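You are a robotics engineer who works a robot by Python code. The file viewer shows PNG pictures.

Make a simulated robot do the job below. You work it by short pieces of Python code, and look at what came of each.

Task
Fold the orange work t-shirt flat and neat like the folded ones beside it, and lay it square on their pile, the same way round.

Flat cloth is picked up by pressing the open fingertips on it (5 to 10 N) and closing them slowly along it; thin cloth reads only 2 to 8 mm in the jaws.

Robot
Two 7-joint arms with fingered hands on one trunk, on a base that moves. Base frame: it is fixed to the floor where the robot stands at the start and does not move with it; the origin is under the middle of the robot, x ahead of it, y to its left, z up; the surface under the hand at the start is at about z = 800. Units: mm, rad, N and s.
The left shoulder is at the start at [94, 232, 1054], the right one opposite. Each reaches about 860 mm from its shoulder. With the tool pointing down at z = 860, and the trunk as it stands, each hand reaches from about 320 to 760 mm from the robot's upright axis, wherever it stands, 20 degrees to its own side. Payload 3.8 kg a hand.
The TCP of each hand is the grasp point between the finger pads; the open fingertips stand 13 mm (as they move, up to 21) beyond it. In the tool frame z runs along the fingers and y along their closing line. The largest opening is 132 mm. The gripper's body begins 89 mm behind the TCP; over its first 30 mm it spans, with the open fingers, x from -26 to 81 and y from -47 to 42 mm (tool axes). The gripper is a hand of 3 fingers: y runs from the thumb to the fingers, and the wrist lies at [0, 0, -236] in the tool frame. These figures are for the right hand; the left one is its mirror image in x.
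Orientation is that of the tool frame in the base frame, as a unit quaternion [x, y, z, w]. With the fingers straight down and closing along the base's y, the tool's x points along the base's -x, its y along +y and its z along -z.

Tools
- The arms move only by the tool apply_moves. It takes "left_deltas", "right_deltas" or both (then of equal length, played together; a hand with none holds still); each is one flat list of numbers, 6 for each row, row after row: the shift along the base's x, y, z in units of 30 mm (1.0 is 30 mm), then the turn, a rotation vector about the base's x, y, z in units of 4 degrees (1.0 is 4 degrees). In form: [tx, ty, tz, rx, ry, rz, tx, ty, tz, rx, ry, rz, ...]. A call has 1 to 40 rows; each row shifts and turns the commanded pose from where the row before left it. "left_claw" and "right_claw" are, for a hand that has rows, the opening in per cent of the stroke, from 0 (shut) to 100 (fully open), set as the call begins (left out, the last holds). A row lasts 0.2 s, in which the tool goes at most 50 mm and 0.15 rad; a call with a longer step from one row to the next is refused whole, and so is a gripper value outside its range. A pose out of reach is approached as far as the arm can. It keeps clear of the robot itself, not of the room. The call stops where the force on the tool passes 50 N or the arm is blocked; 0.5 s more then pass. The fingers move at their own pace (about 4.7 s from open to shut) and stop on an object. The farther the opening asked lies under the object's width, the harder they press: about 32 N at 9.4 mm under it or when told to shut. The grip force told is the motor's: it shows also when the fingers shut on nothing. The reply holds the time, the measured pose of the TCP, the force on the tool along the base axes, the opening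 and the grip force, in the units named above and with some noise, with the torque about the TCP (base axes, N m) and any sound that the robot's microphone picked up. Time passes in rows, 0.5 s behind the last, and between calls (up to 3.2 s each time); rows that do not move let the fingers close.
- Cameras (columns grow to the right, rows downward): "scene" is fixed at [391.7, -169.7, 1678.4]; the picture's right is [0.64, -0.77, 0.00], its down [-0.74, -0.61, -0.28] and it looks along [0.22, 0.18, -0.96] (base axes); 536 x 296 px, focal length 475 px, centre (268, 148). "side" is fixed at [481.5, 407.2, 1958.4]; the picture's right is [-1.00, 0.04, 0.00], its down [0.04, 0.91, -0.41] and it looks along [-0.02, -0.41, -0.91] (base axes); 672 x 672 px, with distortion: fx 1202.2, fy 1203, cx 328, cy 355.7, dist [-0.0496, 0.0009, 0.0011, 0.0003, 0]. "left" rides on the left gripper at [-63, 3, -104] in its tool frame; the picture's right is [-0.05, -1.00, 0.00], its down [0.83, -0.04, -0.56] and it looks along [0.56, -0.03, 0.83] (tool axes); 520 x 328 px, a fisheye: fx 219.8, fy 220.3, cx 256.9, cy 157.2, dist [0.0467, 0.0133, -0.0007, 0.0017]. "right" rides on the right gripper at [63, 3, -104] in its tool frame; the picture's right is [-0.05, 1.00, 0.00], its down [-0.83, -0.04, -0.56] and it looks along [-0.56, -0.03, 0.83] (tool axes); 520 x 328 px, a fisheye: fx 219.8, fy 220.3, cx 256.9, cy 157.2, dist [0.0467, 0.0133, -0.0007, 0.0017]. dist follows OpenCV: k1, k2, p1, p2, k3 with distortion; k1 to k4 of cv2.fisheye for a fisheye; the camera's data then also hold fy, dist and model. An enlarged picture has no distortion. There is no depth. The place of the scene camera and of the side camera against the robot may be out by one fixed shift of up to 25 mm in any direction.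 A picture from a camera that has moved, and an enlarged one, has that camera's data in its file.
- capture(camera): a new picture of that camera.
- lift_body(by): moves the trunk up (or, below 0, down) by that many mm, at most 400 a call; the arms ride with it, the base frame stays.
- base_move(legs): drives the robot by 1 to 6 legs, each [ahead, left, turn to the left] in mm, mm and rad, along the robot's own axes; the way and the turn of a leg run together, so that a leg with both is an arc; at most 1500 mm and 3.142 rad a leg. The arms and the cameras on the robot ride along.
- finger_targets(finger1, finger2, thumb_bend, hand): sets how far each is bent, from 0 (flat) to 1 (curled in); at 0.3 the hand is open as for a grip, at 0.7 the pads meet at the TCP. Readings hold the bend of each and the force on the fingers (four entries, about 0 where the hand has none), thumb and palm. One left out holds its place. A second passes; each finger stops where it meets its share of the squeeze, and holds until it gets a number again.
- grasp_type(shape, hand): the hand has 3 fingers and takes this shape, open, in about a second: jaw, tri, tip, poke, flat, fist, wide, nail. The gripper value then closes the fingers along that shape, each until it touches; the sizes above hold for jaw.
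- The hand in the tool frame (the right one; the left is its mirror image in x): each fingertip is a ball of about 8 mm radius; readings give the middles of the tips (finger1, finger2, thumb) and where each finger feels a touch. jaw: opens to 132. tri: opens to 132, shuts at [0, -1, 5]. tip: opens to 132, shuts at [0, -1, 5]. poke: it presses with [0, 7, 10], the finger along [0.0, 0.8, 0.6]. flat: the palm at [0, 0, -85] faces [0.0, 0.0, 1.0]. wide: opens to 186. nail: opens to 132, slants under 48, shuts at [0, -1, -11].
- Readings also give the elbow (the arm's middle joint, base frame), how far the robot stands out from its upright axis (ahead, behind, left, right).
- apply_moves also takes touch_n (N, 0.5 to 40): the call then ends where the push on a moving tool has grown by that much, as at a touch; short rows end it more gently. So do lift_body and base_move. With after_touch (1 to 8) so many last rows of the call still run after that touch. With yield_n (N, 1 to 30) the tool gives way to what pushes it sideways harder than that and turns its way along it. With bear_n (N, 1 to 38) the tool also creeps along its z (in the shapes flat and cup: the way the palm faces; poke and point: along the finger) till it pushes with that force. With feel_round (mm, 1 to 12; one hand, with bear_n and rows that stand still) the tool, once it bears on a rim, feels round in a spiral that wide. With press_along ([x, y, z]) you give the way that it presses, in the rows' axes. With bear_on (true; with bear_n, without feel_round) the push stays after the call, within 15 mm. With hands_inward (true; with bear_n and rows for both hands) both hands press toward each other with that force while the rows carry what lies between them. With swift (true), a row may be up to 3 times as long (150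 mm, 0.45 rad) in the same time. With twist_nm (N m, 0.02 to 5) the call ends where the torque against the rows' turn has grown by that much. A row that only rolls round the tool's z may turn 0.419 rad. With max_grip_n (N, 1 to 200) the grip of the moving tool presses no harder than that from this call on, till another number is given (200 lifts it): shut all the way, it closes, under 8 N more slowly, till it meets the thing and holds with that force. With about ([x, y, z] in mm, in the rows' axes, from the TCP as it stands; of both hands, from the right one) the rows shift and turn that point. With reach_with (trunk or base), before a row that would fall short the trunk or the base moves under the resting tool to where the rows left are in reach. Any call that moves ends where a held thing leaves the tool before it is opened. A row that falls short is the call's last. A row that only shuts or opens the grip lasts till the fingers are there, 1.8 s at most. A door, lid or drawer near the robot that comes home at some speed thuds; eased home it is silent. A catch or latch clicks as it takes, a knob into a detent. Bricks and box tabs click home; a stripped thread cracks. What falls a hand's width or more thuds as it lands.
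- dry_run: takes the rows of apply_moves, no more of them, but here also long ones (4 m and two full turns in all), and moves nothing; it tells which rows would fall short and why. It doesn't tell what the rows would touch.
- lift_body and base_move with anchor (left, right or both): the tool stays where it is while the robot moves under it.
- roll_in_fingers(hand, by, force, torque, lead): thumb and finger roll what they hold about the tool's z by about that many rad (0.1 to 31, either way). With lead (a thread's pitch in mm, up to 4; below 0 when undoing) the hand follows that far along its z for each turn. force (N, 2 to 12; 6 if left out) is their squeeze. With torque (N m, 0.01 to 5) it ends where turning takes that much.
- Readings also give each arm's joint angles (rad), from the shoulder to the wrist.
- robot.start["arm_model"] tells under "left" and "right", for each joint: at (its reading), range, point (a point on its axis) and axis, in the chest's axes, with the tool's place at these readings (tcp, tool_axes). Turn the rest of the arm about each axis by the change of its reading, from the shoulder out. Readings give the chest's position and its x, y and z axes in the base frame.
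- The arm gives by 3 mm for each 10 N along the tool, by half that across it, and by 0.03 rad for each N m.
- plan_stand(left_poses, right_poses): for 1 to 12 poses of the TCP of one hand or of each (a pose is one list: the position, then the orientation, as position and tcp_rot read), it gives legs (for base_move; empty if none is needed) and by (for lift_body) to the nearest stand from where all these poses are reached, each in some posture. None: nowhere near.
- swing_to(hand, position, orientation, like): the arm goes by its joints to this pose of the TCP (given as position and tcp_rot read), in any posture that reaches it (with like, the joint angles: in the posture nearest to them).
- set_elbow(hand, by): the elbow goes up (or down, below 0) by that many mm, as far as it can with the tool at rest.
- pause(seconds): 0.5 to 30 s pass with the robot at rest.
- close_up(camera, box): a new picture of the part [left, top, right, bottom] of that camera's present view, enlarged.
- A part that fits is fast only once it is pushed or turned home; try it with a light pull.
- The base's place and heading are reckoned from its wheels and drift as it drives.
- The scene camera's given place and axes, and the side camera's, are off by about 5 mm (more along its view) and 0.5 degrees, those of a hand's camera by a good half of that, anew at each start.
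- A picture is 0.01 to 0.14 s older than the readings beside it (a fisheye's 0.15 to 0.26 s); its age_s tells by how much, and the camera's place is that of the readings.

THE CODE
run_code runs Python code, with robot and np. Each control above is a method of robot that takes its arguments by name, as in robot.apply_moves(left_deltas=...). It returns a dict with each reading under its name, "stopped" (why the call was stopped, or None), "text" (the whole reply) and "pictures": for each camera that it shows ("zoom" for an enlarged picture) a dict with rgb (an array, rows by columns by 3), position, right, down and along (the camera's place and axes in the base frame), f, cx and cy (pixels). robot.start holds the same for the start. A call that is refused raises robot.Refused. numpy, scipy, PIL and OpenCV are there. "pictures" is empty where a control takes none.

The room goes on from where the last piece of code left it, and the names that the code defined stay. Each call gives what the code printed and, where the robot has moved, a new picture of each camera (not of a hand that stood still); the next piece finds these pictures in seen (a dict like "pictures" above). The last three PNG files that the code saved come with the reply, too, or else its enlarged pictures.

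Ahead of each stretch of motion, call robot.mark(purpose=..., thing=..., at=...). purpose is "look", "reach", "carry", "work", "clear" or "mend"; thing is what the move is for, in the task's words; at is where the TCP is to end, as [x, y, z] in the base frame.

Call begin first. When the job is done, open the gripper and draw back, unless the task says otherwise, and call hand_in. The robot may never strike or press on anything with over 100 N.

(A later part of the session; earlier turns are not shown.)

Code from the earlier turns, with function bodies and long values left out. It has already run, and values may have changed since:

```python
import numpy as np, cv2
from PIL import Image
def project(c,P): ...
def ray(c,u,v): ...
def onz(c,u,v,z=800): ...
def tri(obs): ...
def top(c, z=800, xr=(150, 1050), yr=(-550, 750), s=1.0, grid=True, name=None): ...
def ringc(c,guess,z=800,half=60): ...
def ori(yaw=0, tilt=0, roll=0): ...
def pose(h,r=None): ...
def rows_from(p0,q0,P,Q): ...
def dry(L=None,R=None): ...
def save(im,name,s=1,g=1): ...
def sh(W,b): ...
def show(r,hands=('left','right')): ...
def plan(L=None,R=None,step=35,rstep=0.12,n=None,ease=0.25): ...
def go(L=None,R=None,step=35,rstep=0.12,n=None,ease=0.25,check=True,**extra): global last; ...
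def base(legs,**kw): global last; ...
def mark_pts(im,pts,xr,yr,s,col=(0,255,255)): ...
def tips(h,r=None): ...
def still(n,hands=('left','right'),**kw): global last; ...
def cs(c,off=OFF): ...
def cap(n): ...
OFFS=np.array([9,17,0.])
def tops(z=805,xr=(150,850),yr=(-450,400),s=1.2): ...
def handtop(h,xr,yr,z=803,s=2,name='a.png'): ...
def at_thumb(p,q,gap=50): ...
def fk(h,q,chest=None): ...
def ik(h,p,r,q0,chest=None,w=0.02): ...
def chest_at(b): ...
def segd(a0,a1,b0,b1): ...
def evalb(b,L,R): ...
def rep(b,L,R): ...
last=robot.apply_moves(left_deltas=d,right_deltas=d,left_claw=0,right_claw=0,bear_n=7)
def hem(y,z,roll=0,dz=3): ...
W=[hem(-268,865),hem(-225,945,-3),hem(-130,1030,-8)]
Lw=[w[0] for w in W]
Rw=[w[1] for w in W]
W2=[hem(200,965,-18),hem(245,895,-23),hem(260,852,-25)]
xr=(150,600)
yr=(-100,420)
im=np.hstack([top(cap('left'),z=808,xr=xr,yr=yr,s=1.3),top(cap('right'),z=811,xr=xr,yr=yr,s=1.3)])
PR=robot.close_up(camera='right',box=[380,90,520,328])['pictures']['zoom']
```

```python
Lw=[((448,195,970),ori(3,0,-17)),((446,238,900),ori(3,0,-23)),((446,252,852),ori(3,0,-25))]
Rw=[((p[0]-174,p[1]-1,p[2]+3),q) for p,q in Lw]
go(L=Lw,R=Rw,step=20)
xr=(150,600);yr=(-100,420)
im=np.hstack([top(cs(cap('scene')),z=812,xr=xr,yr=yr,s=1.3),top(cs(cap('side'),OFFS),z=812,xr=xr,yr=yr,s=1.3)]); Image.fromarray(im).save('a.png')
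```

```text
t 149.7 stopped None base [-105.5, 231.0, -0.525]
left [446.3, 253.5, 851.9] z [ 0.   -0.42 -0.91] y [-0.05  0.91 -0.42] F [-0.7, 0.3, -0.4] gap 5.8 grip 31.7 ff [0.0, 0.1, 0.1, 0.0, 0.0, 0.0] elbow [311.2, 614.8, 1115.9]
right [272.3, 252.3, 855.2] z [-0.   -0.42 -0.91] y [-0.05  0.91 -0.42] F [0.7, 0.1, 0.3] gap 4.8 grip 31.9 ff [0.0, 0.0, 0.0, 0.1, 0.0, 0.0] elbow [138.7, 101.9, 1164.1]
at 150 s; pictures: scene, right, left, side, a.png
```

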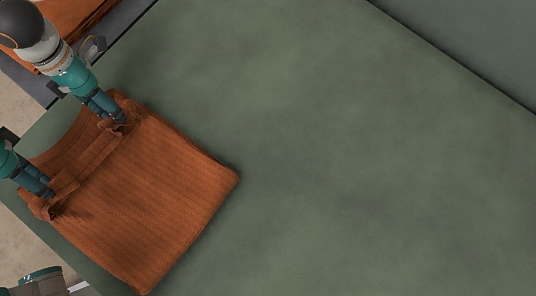

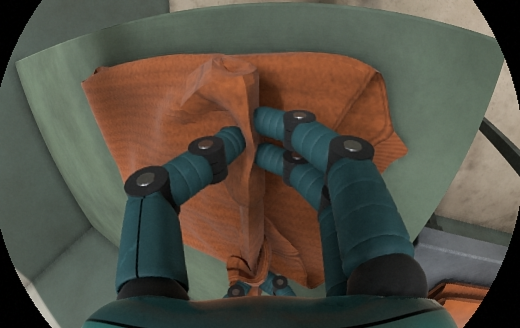

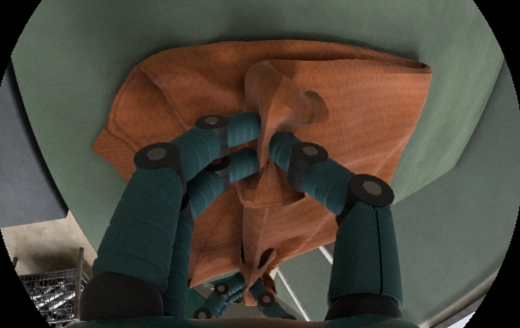

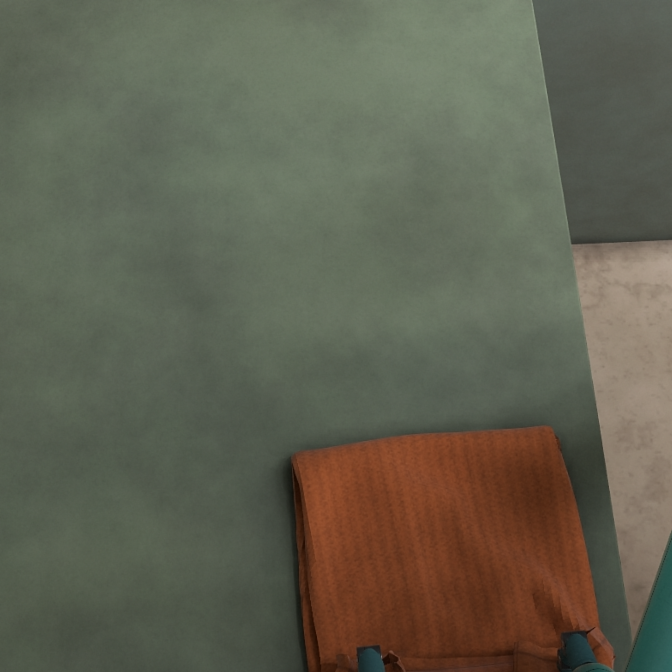

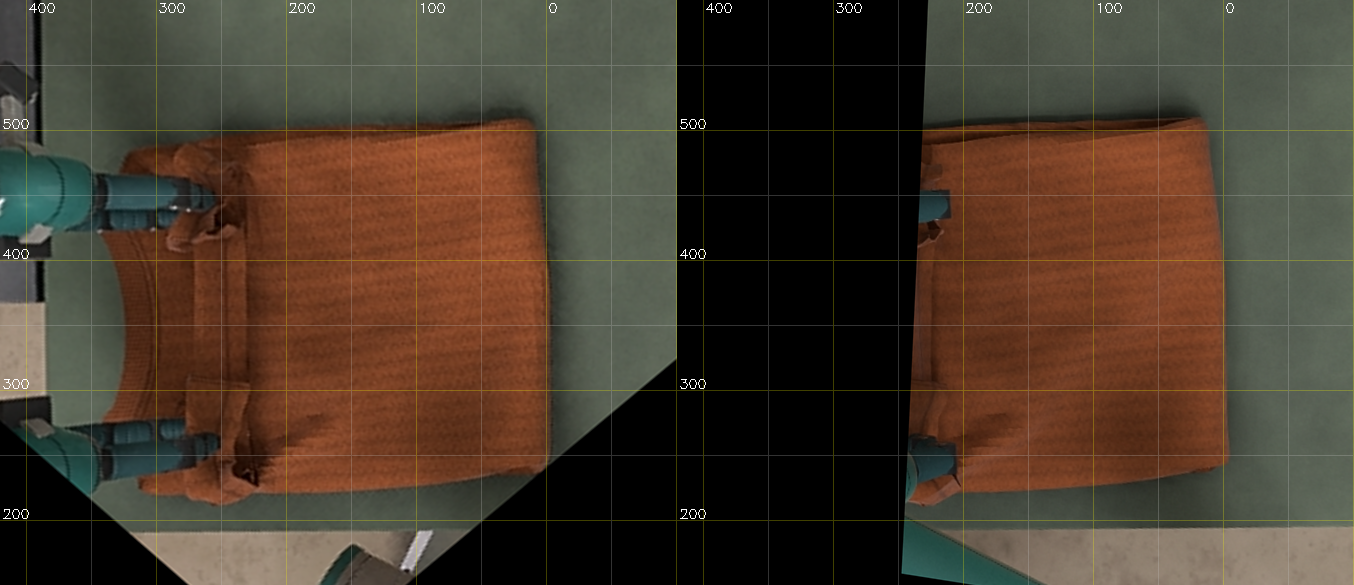

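```python
go(L=[((453,257,846),ori(3,0,-27))],R=[((279,256,849),ori(3,0,-27))],step=8)
robot.mark(purpose='clear',thing='orange t-shirt: let go of the hem',at=[455,270,910])
still(5,left_claw=31,right_claw=31)
go(L=[((453,280,868),ori(3,0,-24)),((455,255,915),ori(3,0,-12))],R=[((279,279,871),ori(3,0,-24)),((281,254,918),ori(3,0,-12))],step=22)
xr=(150,600);yr=(-100,420)
top(cs(cap('scene')),z=812,xr=xr,yr=yr,s=2,name='a.png')
```

```text
t 150.7 stopped None base [-105.5, 231.0, -0.525]
left [453.1, 255.8, 846.1] z [-0.   -0.46 -0.89] y [-0.06  0.89 -0.45] F [-0.6, 0.1, -0.1] gap 5.8 grip 31.8 ff [0.0, 0.0, 0.1, 0.0, 0.0, 0.1] elbow [308.0, 618.2, 1117.0]
right [279.0, 255.7, 849.3] z [ 0.   -0.45 -0.89] y [-0.05  0.89 -0.45] F [0.5, 0.3, 0.0] gap 4.8 grip 32.0 ff [0.0, 0.0, 0.0, 0.0, 0.1, 0.1] elbow [137.2, 116.0, 1152.9]
t 152.4 stopped None base [-105.5, 231.0, -0.525]
left [453.1, 256.6, 846.4] z [-0.   -0.46 -0.89] y [-0.06  0.89 -0.45] F [-0.3, 0.0, -0.2] gap 41.9 grip 0.1 ff [0.0, 0.0, 0.0, 0.0, 0.0, 0.0] elbow [306.9, 618.2, 1118.1]
right [278.8, 255.8, 849.3] z [ 0.   -0.45 -0.89] y [-0.05  0.89 -0.45] F [0.4, 0.3, 0.0] gap 40.6 grip 0.0 ff [0.0, 0.0, 0.0, 0.0, 0.0, 0.0] elbow [137.2, 116.0, 1152.9]
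t 154.0 stopped None base [-105.5, 231.1, -0.525]
left [454.9, 254.2, 915.3] z [ 0.   -0.21 -0.98] y [-0.05  0.98 -0.21] F [0.2, 0.0, -0.4] gap 41.6 grip 0.0 ff [0.0, 0.1, 0.0, 0.0, 0.0, 0.1] elbow [344.2, 578.9, 1112.0]
right [281.1, 254.0, 917.9] z [-0.   -0.21 -0.98] y [-0.05  0.98 -0.21] F [0.3, 0.5, 0.3] gap 40.6 grip 0.0 ff [0.0, 0.0, 0.0, 0.0, 0.0, 0.0] elbow [139.1, 46.0, 1203.0]
at 154 s; pictures: scene, right, left, side, a.png
```

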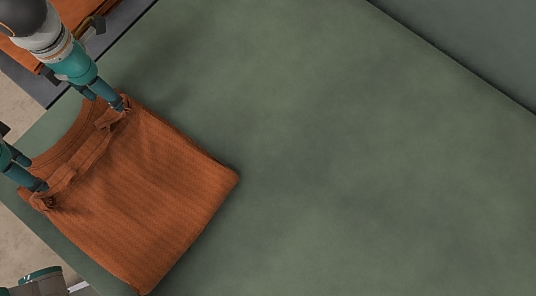

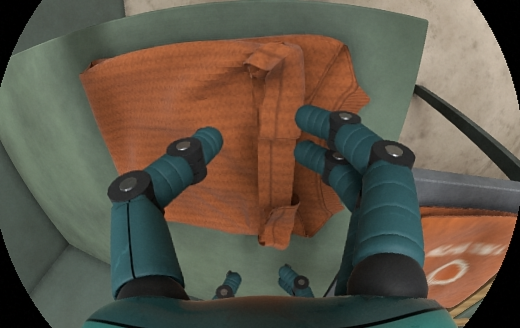

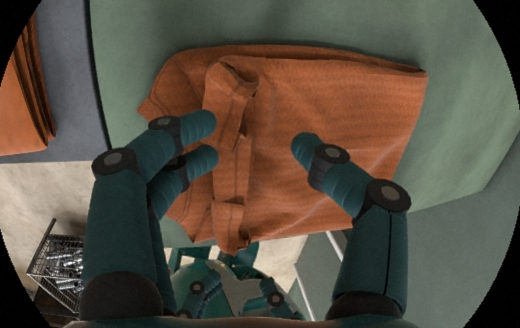

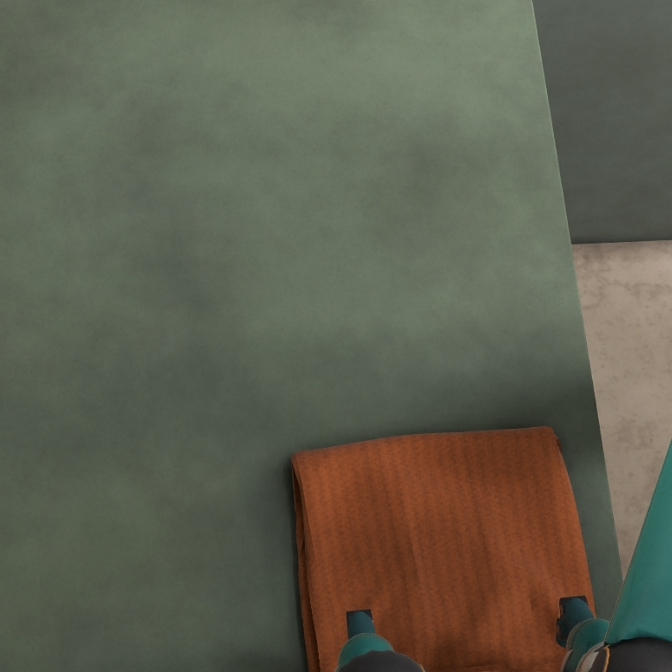

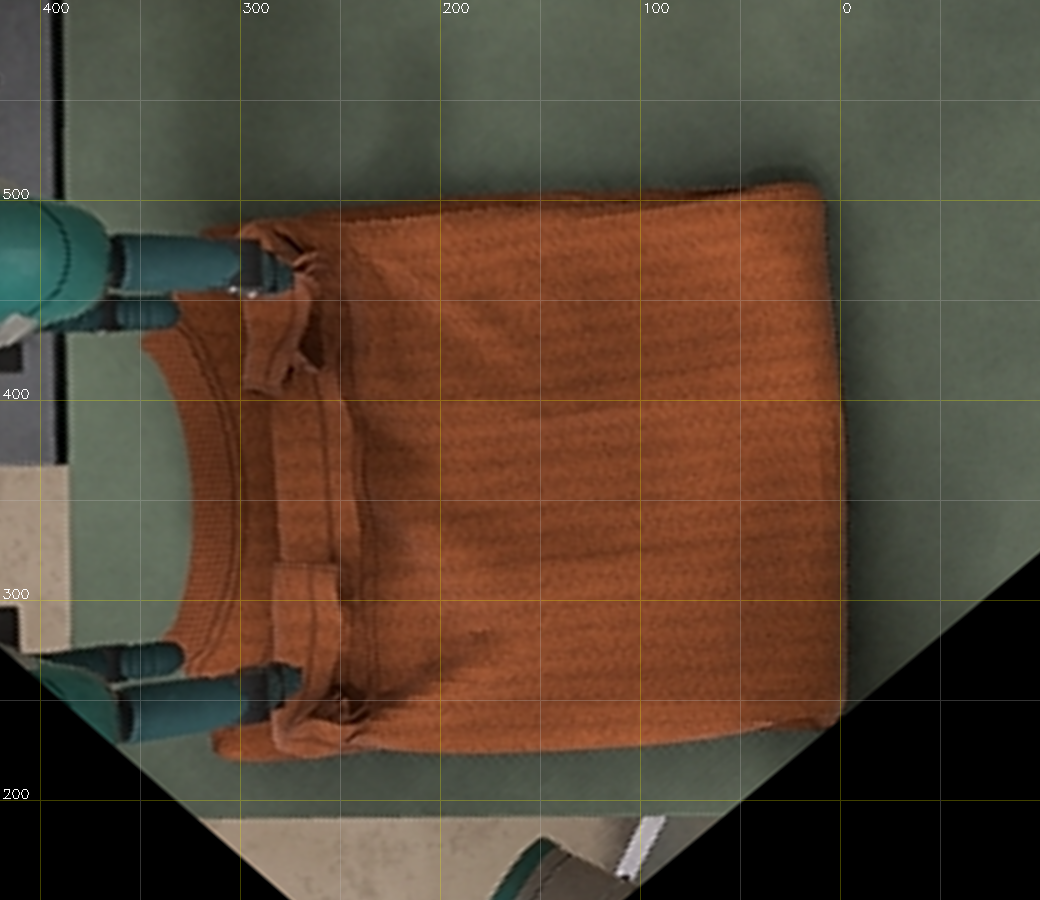

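```python
A1=robot.close_up(camera='left',box=[150,30,330,270])['pictures']['zoom']; save(A1['rgb'],'a.png',1.7,0.8)
B1=robot.close_up(camera='right',box=[190,20,380,270])['pictures']['zoom']; save(B1['rgb'],'b.png',1.7,0.8)
C1=robot.close_up(camera='scene',box=[10,80,190,230])['pictures']['zoom']; save(C1['rgb'],'c.png',2,0.8)
```

```text
at 154 s; pictures: a.png, b.png, c.png
```

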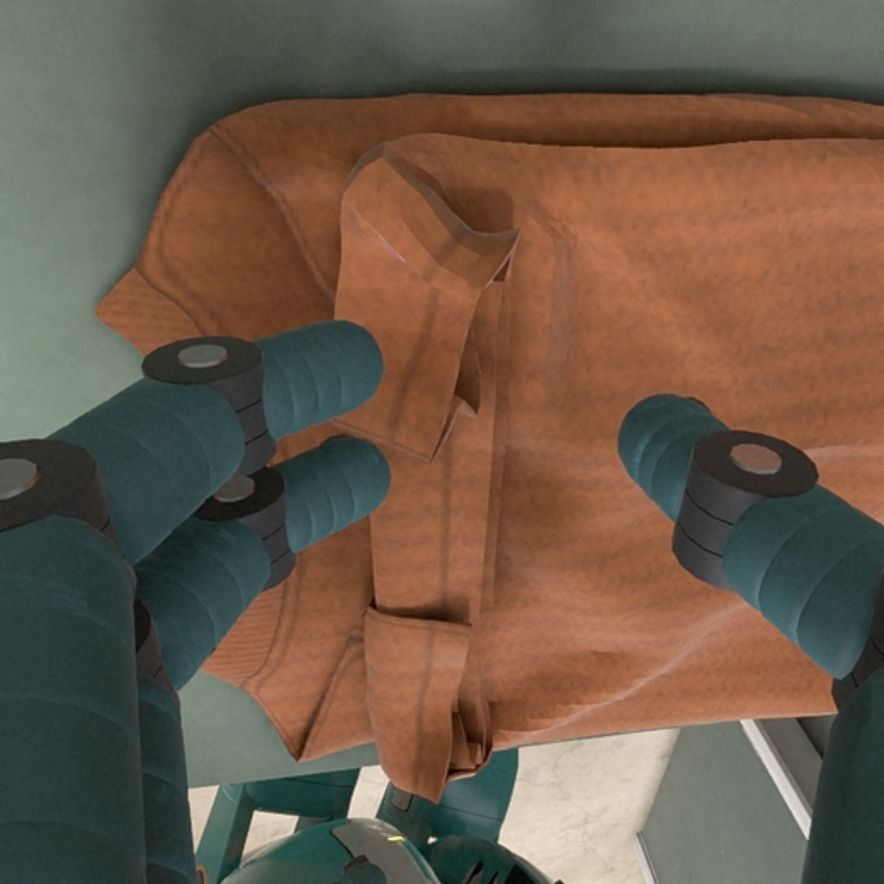

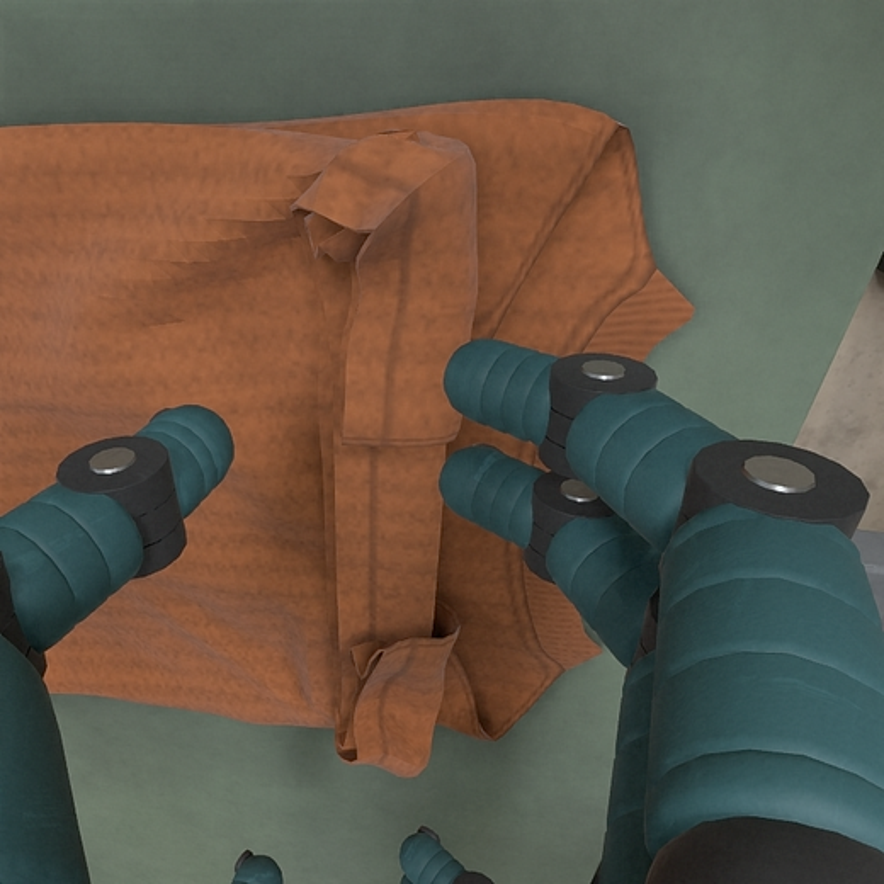

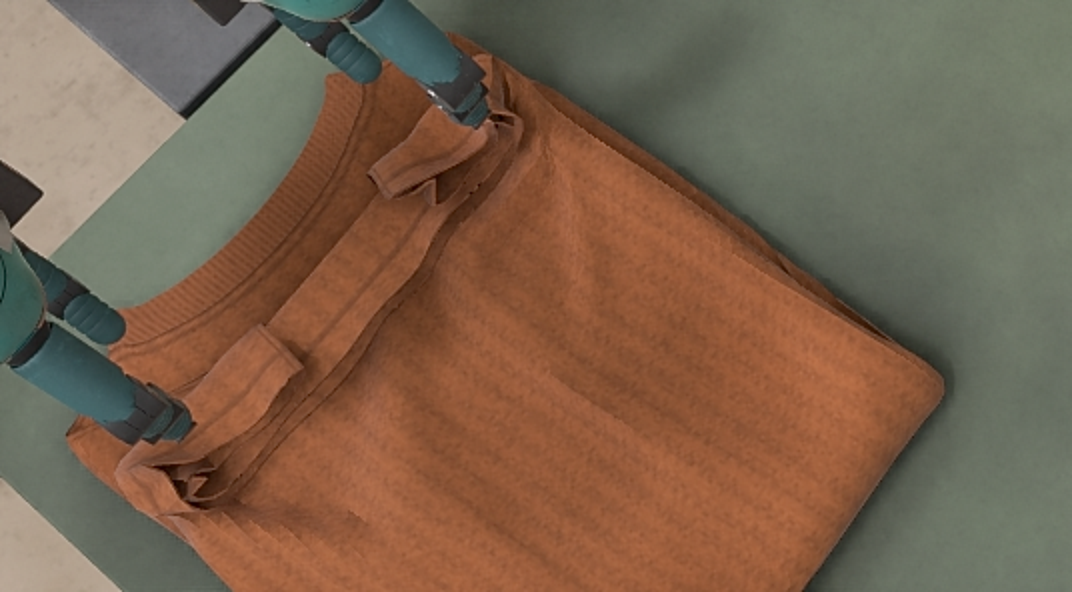

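```python
robot.mark(purpose='work',thing='orange t-shirt: pin the packet and smooth the hem out flat',at=[355,330,826])
Lw=[((420,232,912),ori(45,0,0)),((362,212,885),ori(88,0,8)),((360,212,850),ori(93,0,10))]
Rw=[((310,130,912),ori(3,0,-4)),((362,62,880),ori(3,0,0)),((366,58,845),ori(3,0,0))]
print(dry(Lw+[((360,212,826),ori(93,0,10)),((353,330,826),ori(93,0,10))],Rw+[((366,58,826),ori(3))]*2))
go(L=Lw,R=Rw,step=22,rstep=0.11,left_claw=100)
print(tips('left').round(0),tips('right').round(0))
```

```text
every row is in reach
left fingertips at the last pose, as now bent (base frame): [[323.0, 341.0, 822.0], [325.0, 318.0, 818.0], [382.0, 332.0, 822.0]]
right fingertips at the last pose, as now bent (base frame): [[352.0, 86.0, 821.0], [376.0, 87.0, 821.0], [368.0, 28.0, 822.0]]
t 158.2 stopped None base [-105.5, 231.0, -0.525]
left [359.9, 212.4, 849.9] z [-0.    0.17 -0.99] y [-1.   -0.05 -0.01] F [0.1, 0.1, 0.0] gap 131.2 grip 0.0 ff [0.0, 0.0, 0.1, 0.1, 0.0, 0.1] elbow [400.9, 468.2, 1086.1]
right [366.1, 57.5, 844.7] z [ 0.   -0.01 -1.  ] y [-0.05  1.   -0.01] F [0.3, 0.1, 0.6] gap 40.6 grip 0.0 ff [0.0, 0.1, 0.0, 0.0, 0.1, 0.1] elbow [144.1, -132.1, 1148.8]
[[285. 221. 846.]
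 [287. 198. 844.]
 [434. 217. 846.]] [[353.  86. 839.]
 [376.  88. 840.]
 [368.  29. 841.]]
at 158 s; pictures: scene, right, left, side
```

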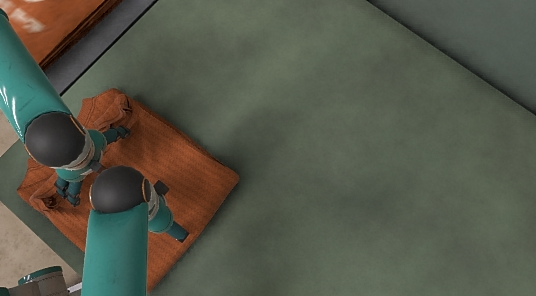

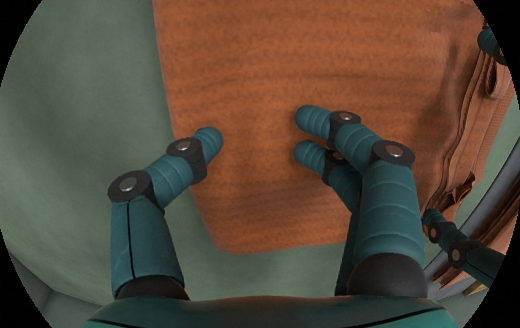

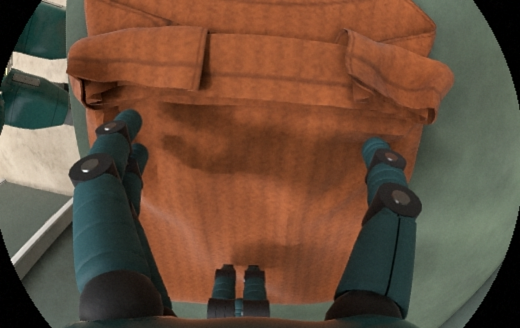

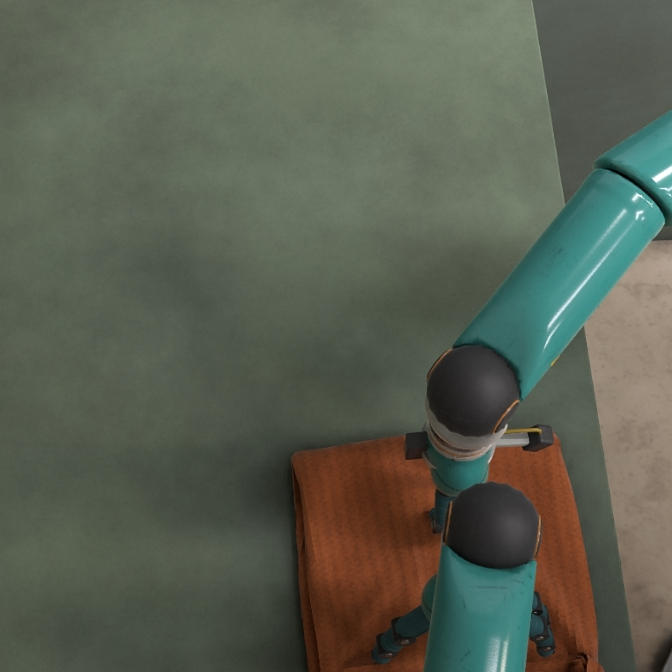

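```python
go(L=[((360,212,830),ori(93,0,10))],R=[((366,58,829),ori(3))],step=12)
still(6,hands=('right',),bear_n=7,bear_on=True)
go(L=[((357,260,828),ori(93,0,10)),((354,305,826),ori(93,0,10))],step=13,ease=0.15)
C1=robot.close_up(camera='scene',box=[5,70,195,230])['pictures']['zoom']; save(C1['rgb'],'c.png',2,0.8)
A1=robot.close_up(camera='left',box=[40,0,480,280])['pictures']['zoom']; save(A1['rgb'],'a.png',1.9,0.8)
```

```text
t 159.2 stopped None base [-105.5, 231.0, -0.525]
left [359.9, 212.5, 829.9] z [ 0.01  0.18 -0.98] y [-1.   -0.05 -0.01] F [0.0, -0.1, 0.1] gap 131.2 grip 0.1 ff [0.0, 0.0, 0.0, 0.0, 0.1, 0.0] elbow [403.0, 466.0, 1076.8]
right [366.5, 58.1, 829.3] z [-0.  0. -1.] y [-0.05  1.    0.  ] F [0.1, 0.2, 0.6] gap 40.6 grip 0.0 ff [0.0, 0.0, 0.0, 0.0, 0.0, 0.0] elbow [146.9, -130.9, 1138.9]
t 160.6 stopped None base [-105.5, 231.0, -0.525]
right [366.2, 58.9, 823.3] z [-0.    0.01 -1.  ] y [-0.05  1.    0.01] F [-0.2, -0.1, 5.7] gap 40.6 grip 0.1 ff [0.0, 0.0, 0.0, 0.0, 0.1, 0.0] elbow [148.1, -131.9, 1135.9]
t 162.8 stopped None base [-105.5, 231.0, -0.525]
left [354.2, 304.8, 825.6] z [ 0.    0.17 -0.98] y [-1.   -0.05 -0.01] F [0.3, -0.5, 0.3] gap 130.6 grip 0.0 ff [0.0, 0.0, 0.0, 0.1, 0.1, 0.0] elbow [359.8, 560.1, 1096.9]
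right [366.1, 58.9, 823.2] z [ 0.    0.01 -1.  ] y [-0.05  1.    0.01] F [0.3, -0.2, 7.1] gap 39.7 grip 0.1 ff [0.0, 0.1, 0.1, 0.1, 0.0, 0.0] elbow [148.1, -131.9, 1135.9]
at 163 s; pictures: scene, right, left, side, c.png, a.png
```

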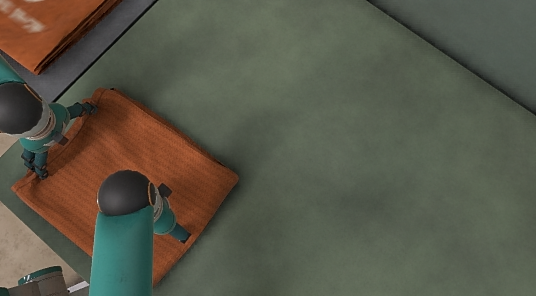

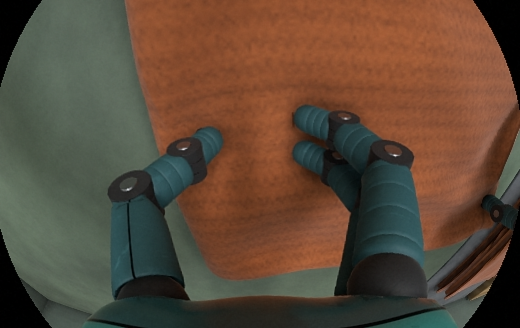

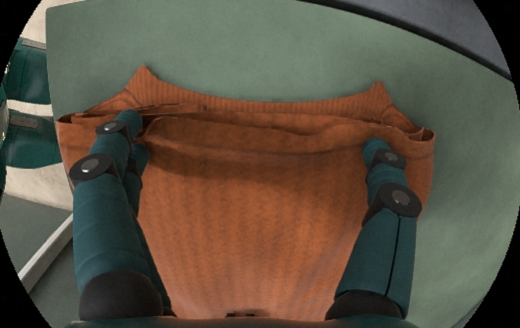

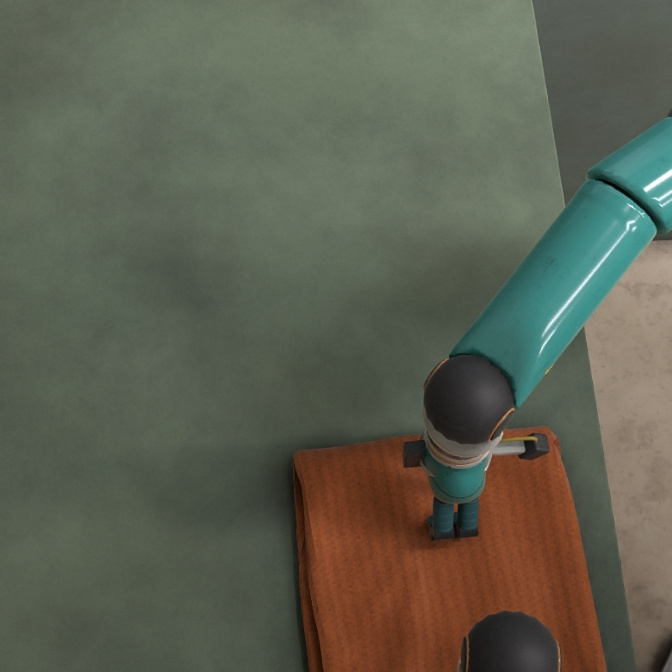

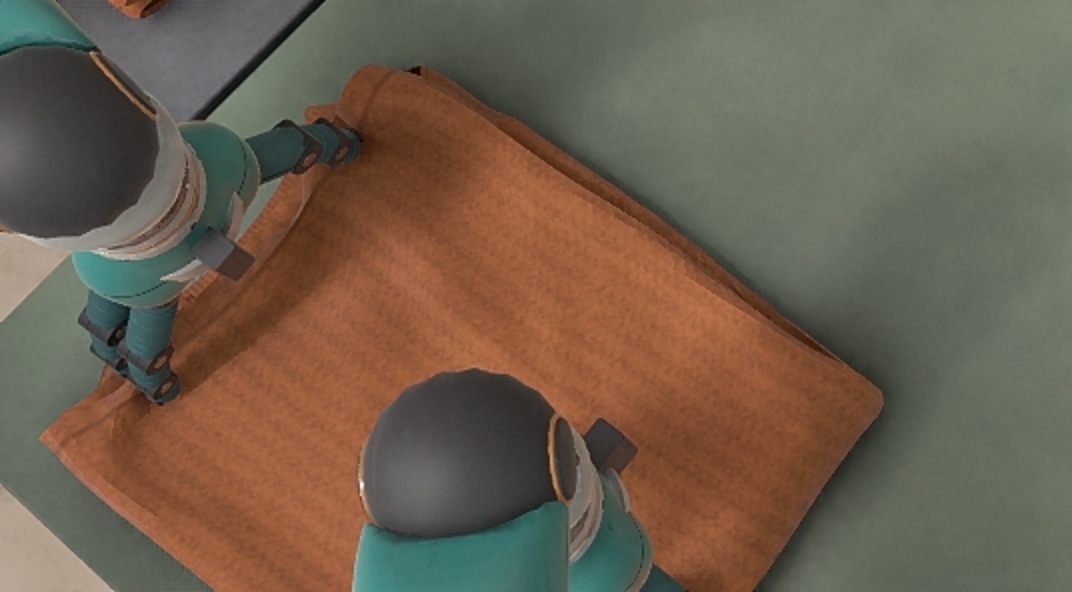

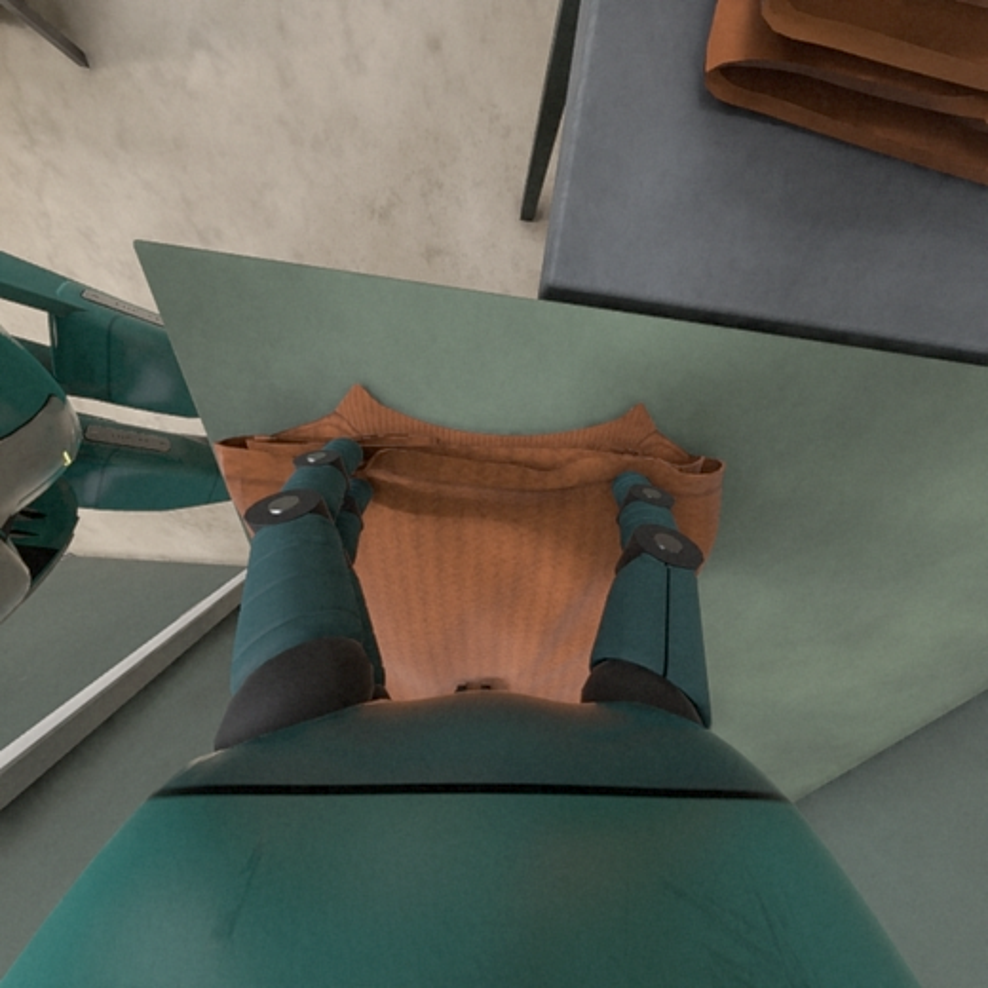

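```python
go(L=[((353,325,828),ori(93,0,10)),((353,335,850),ori(93,0,8))],step=14)
robot.mark(purpose='reach',thing='folded orange t-shirt: both corners of the half fold',at=[466,22,822])
Lw=[((385,300,895),ori(75,0,6)),((455,130,900),ori(25,0,6)),((466,24,866),ori(4,0,9))]
Rw=[((362,56,860),ori(3,0,2)),((300,24,878),ori(2,0,7)),((284,13,868),ori(1,0,9))]
go(L=Lw,R=Rw,step=24,rstep=0.11,left_claw=27,right_claw=27)
xr=(180,560);yr=(-60,380)
top(cs(cap('scene')),z=812,xr=xr,yr=yr,s=2,name='a.png')
handtop('left',(380,560),(-60,120),z=812,s=3,name='b.png');handtop('right',(200,380),(-60,120),z=815,s=3,name='c.png')
```

```text
t 164.3 stopped None base [-105.5, 231.0, -0.525]
left [352.7, 335.6, 849.5] z [-0.    0.14 -0.99] y [-1.   -0.05 -0.  ] F [0.0, 0.1, -0.3] gap 130.6 grip 0.0 ff [0.0, 0.0, 0.0, 0.1, 0.0, 0.0] elbow [324.7, 599.0, 1120.1]
right [366.1, 58.7, 823.1] z [-0.    0.01 -1.  ] y [-0.05  1.    0.01] F [0.6, -0.7, 7.0] gap 41.9 grip 0.0 ff [0.0, 0.0, 0.1, 0.1, 0.0, 0.1] elbow [148.1, -131.9, 1135.9]
t 165.7 stopped stopped in row 5 (right hand): the held thing left the tool; the commanded pose is now the measured one base [-105.5, 231.0, -0.525]
left [388.8, 294.5, 895.7] z [-0.    0.1  -0.99] y [-0.96  0.28  0.03] F [0.1, 0.2, -0.4] gap 58.6 grip 0.1 ff [0.0, 0.1, 0.0, 0.0, 0.0, 0.0] elbow [350.8, 567.1, 1118.0]
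right [361.0, 54.6, 857.8] z [-0.    0.04 -1.  ] y [-0.05  1.    0.04] F [0.3, 0.2, 0.0] gap 34.6 grip 0.1 ff [0.0, 0.1, 0.0, 0.1, 0.0, 0.0] elbow [138.0, -144.1, 1152.0]
at 166 s; pictures: scene, right, left, side, a.png, b.png, c.png
```

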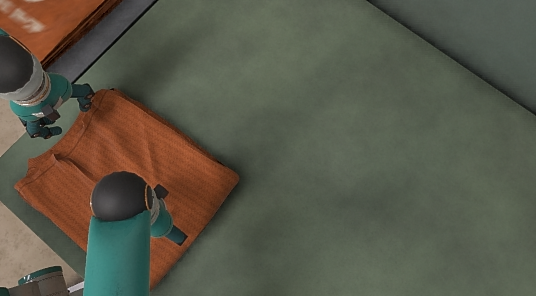

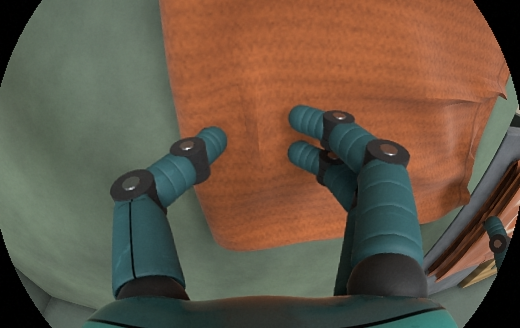

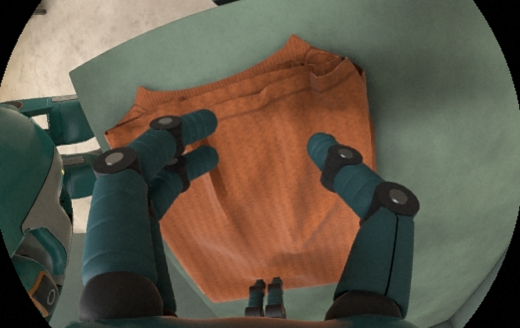

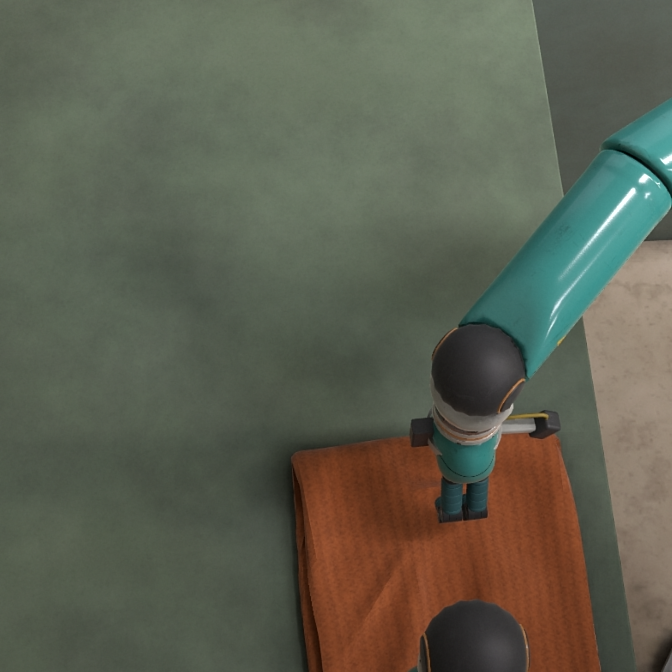

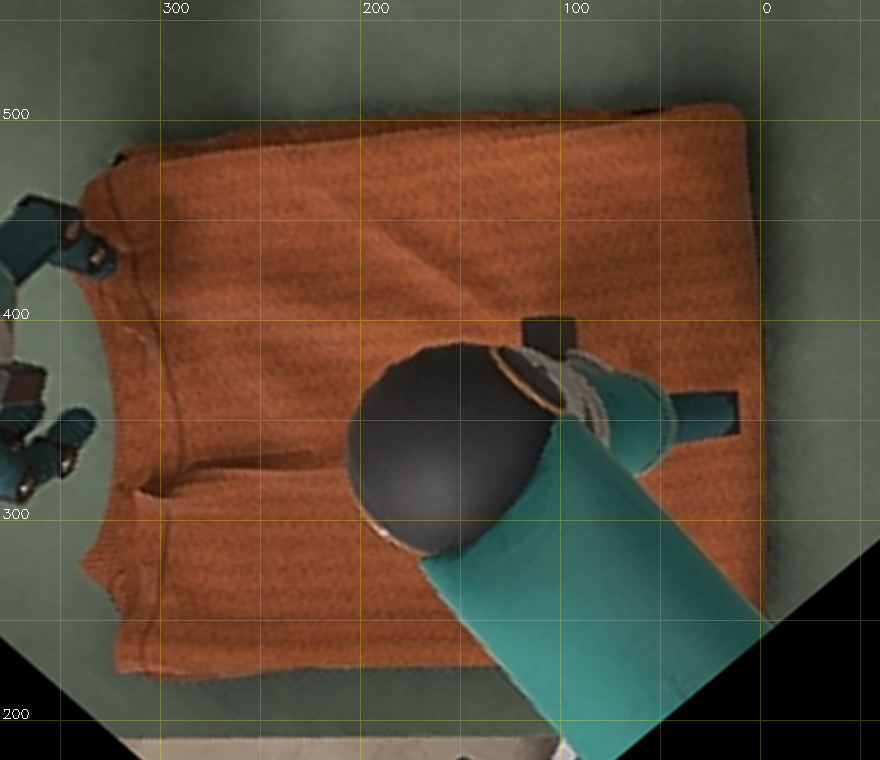

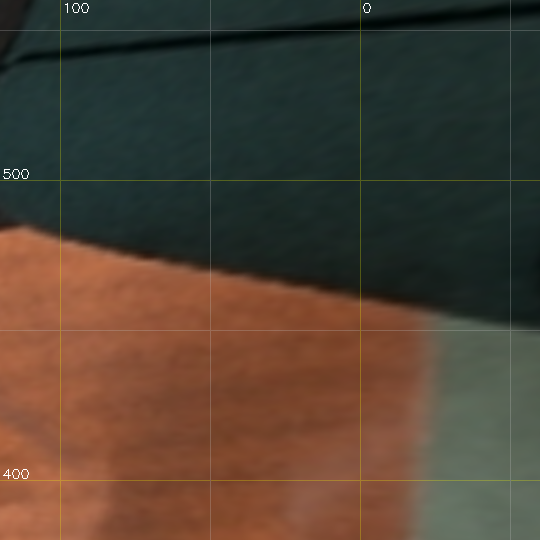

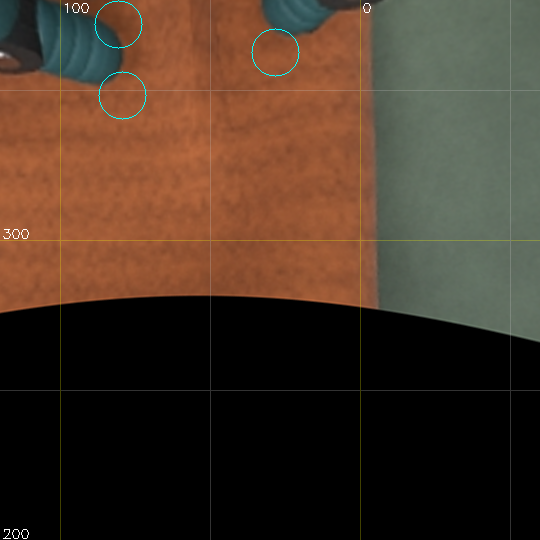

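```python
Lw=[((455,130,900),ori(25,0,6)),((466,24,866),ori(4,0,9))]
Rw=[((300,24,876),ori(2,0,7)),((284,13,868),ori(1,0,9))]
go(L=Lw,R=Rw,step=26,rstep=0.11,left_claw=27,right_claw=27)
xr=(180,560);yr=(-60,380)
top(cs(cap('scene')),z=812,xr=xr,yr=yr,s=2,name='a.png')
handtop('left',(380,560),(-60,120),z=812,s=3,name='b.png');handtop('right',(200,380),(-60,120),z=815,s=3,name='c.png')
```

```text
t 169.5 stopped None base [-105.5, 231.0, -0.525]
left [465.6, 25.1, 866.1] z [-0.    0.16 -0.99] y [-0.07  0.98  0.16] F [0.1, 0.0, -0.2] gap 34.9 grip 0.1 ff [0.1, 0.0, 0.0, 0.1, 0.1, 0.0] elbow [392.1, 277.1, 1080.0]
right [284.2, 13.1, 868.4] z [ 0.    0.15 -0.99] y [-0.02  0.99  0.15] F [0.1, 0.1, 0.2] gap 34.9 grip 0.1 ff [0.1, 0.0, 0.1, 0.1, 0.1, 0.1] elbow [75.0, -228.0, 1163.8]
at 170 s; pictures: scene, right, left, side, a.png, b.png, c.png
```

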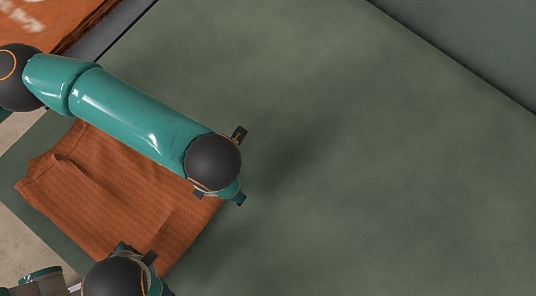

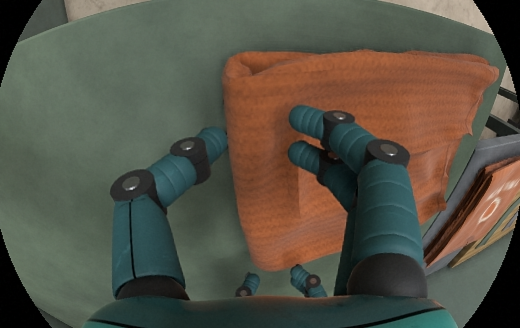

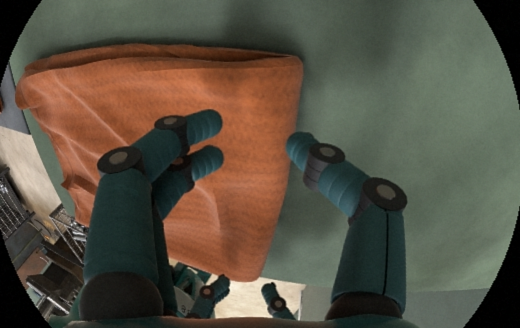

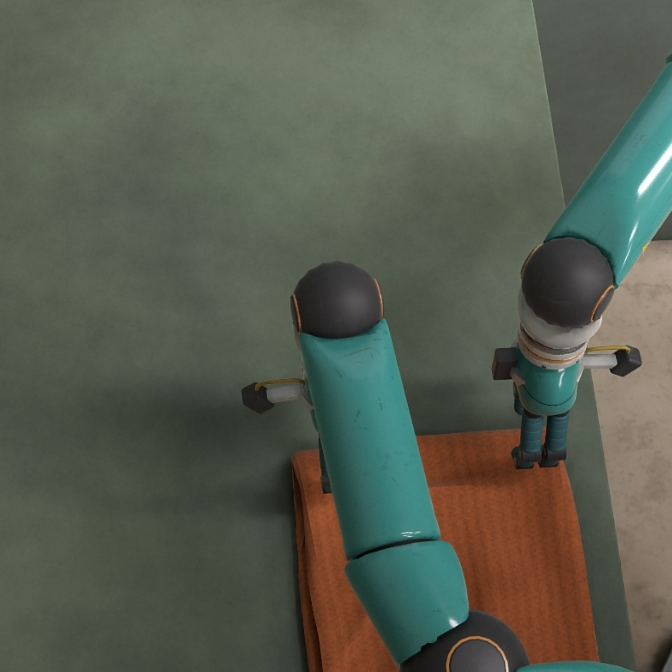

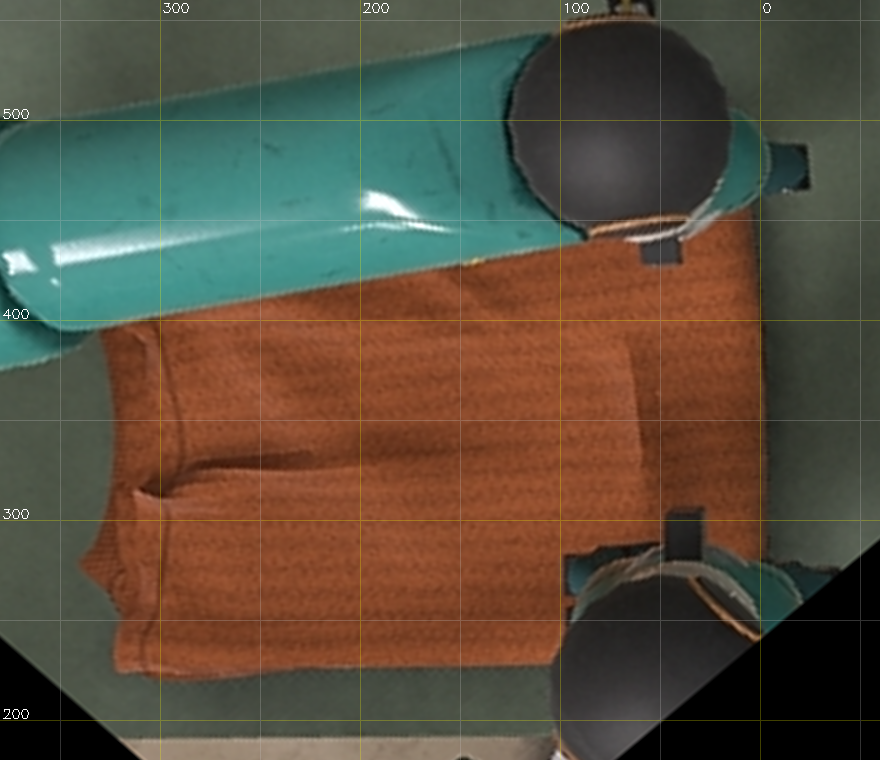

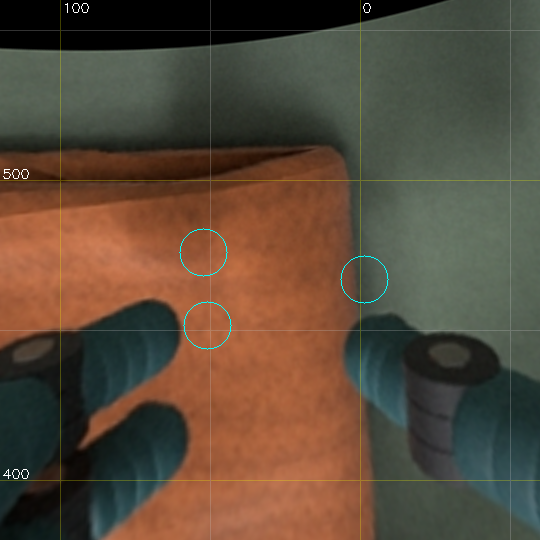

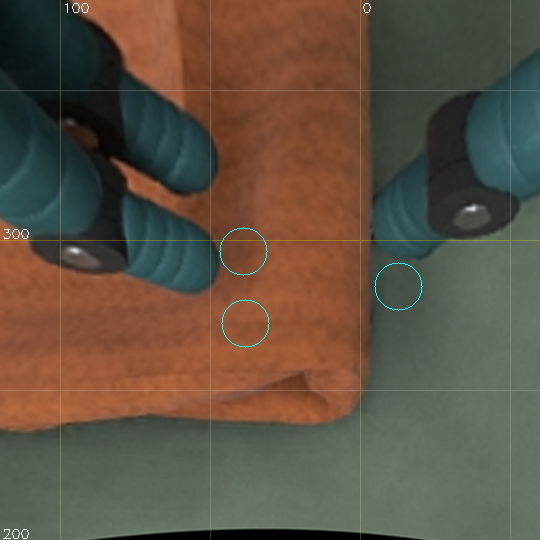

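```python
go(L=[((467,17,826),ori(4,0,9))],R=[((283,11.5,828),ori(1,0,9))],step=15)
still(6,bear_n=6)
print(last['left_torque'],last['right_torque'])
robot.mark(purpose='work',thing='folded orange t-shirt: pinch the half fold',at=[467,28,820])
d=[0,2.0/30,0,0,0,0]*6+[0.]*24
last=robot.apply_moves(left_deltas=d,right_deltas=d,left_claw=0,right_claw=0,bear_n=6); show(last)
save(robot.close_up(camera='left',box=[160,30,360,240])['pictures']['zoom']['rgb'],'b.png',1.4,0.8);save(robot.close_up(camera='right',box=[160,30,360,240])['pictures']['zoom']['rgb'],'c.png',1.4,0.8)
```

```text
t 170.8 stopped None base [-105.5, 231.0, -0.525]
left [467.5, 16.8, 826.2] z [ 0.    0.15 -0.99] y [-0.07  0.99  0.15] F [0.0, 0.2, 0.0] gap 34.9 grip 0.1 ff [0.0, 0.0, 0.1, 0.1, 0.0, 0.0] elbow [391.1, 269.9, 1058.8]
right [282.2, 11.9, 828.1] z [-0.    0.16 -0.99] y [-0.02  0.99  0.16] F [0.3, 0.0, 0.6] gap 34.9 grip 0.0 ff [0.1, 0.1, 0.0, 0.1, 0.1, 0.1] elbow [81.9, -231.1, 1143.0]
t 172.6 stopped None base [-105.5, 231.0, -0.525]
left [467.1, 17.4, 818.2] z [ 0.    0.15 -0.99] y [-0.07  0.99  0.15] F [0.4, -0.1, 5.1] gap 35.5 grip 0.0 ff [0.0, 0.0, 0.0, 0.0, 1.2, 0.0] elbow [391.0, 270.8, 1055.1]
right [282.4, 13.3, 820.5] z [-0.    0.16 -0.99] y [-0.02  0.99  0.16] F [0.2, -1.3, 4.0] gap 35.8 grip 0.0 ff [0.0, 0.0, 0.0, 0.0, 0.5, 0.0] elbow [84.0, -231.0, 1138.0]
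[0.03, -0.01, 0.01] [0.09, 0.07, 0.02]
t 175.1 stopped None base [-105.5, 231.0, -0.525]
left [467.0, 29.9, 821.1] z [ 0.01  0.16 -0.99] y [-0.07  0.99  0.16] F [0.1, 0.6, 5.5] gap 8.6 grip 31.8 ff [0.0, 0.0, 0.0, 0.0, 0.0, 0.1] elbow [396.0, 284.0, 1057.0]
right [282.7, 25.4, 822.3] z [-0.    0.16 -0.99] y [-0.02  0.99  0.16] F [0.7, -0.8, 4.8] gap 6.4 grip 31.8 ff [0.0, 0.1, 0.0, 0.0, 0.1, 0.0] elbow [89.0, -224.0, 1140.0]
at 176 s; pictures: scene, right, left, side, b.png, c.png
```

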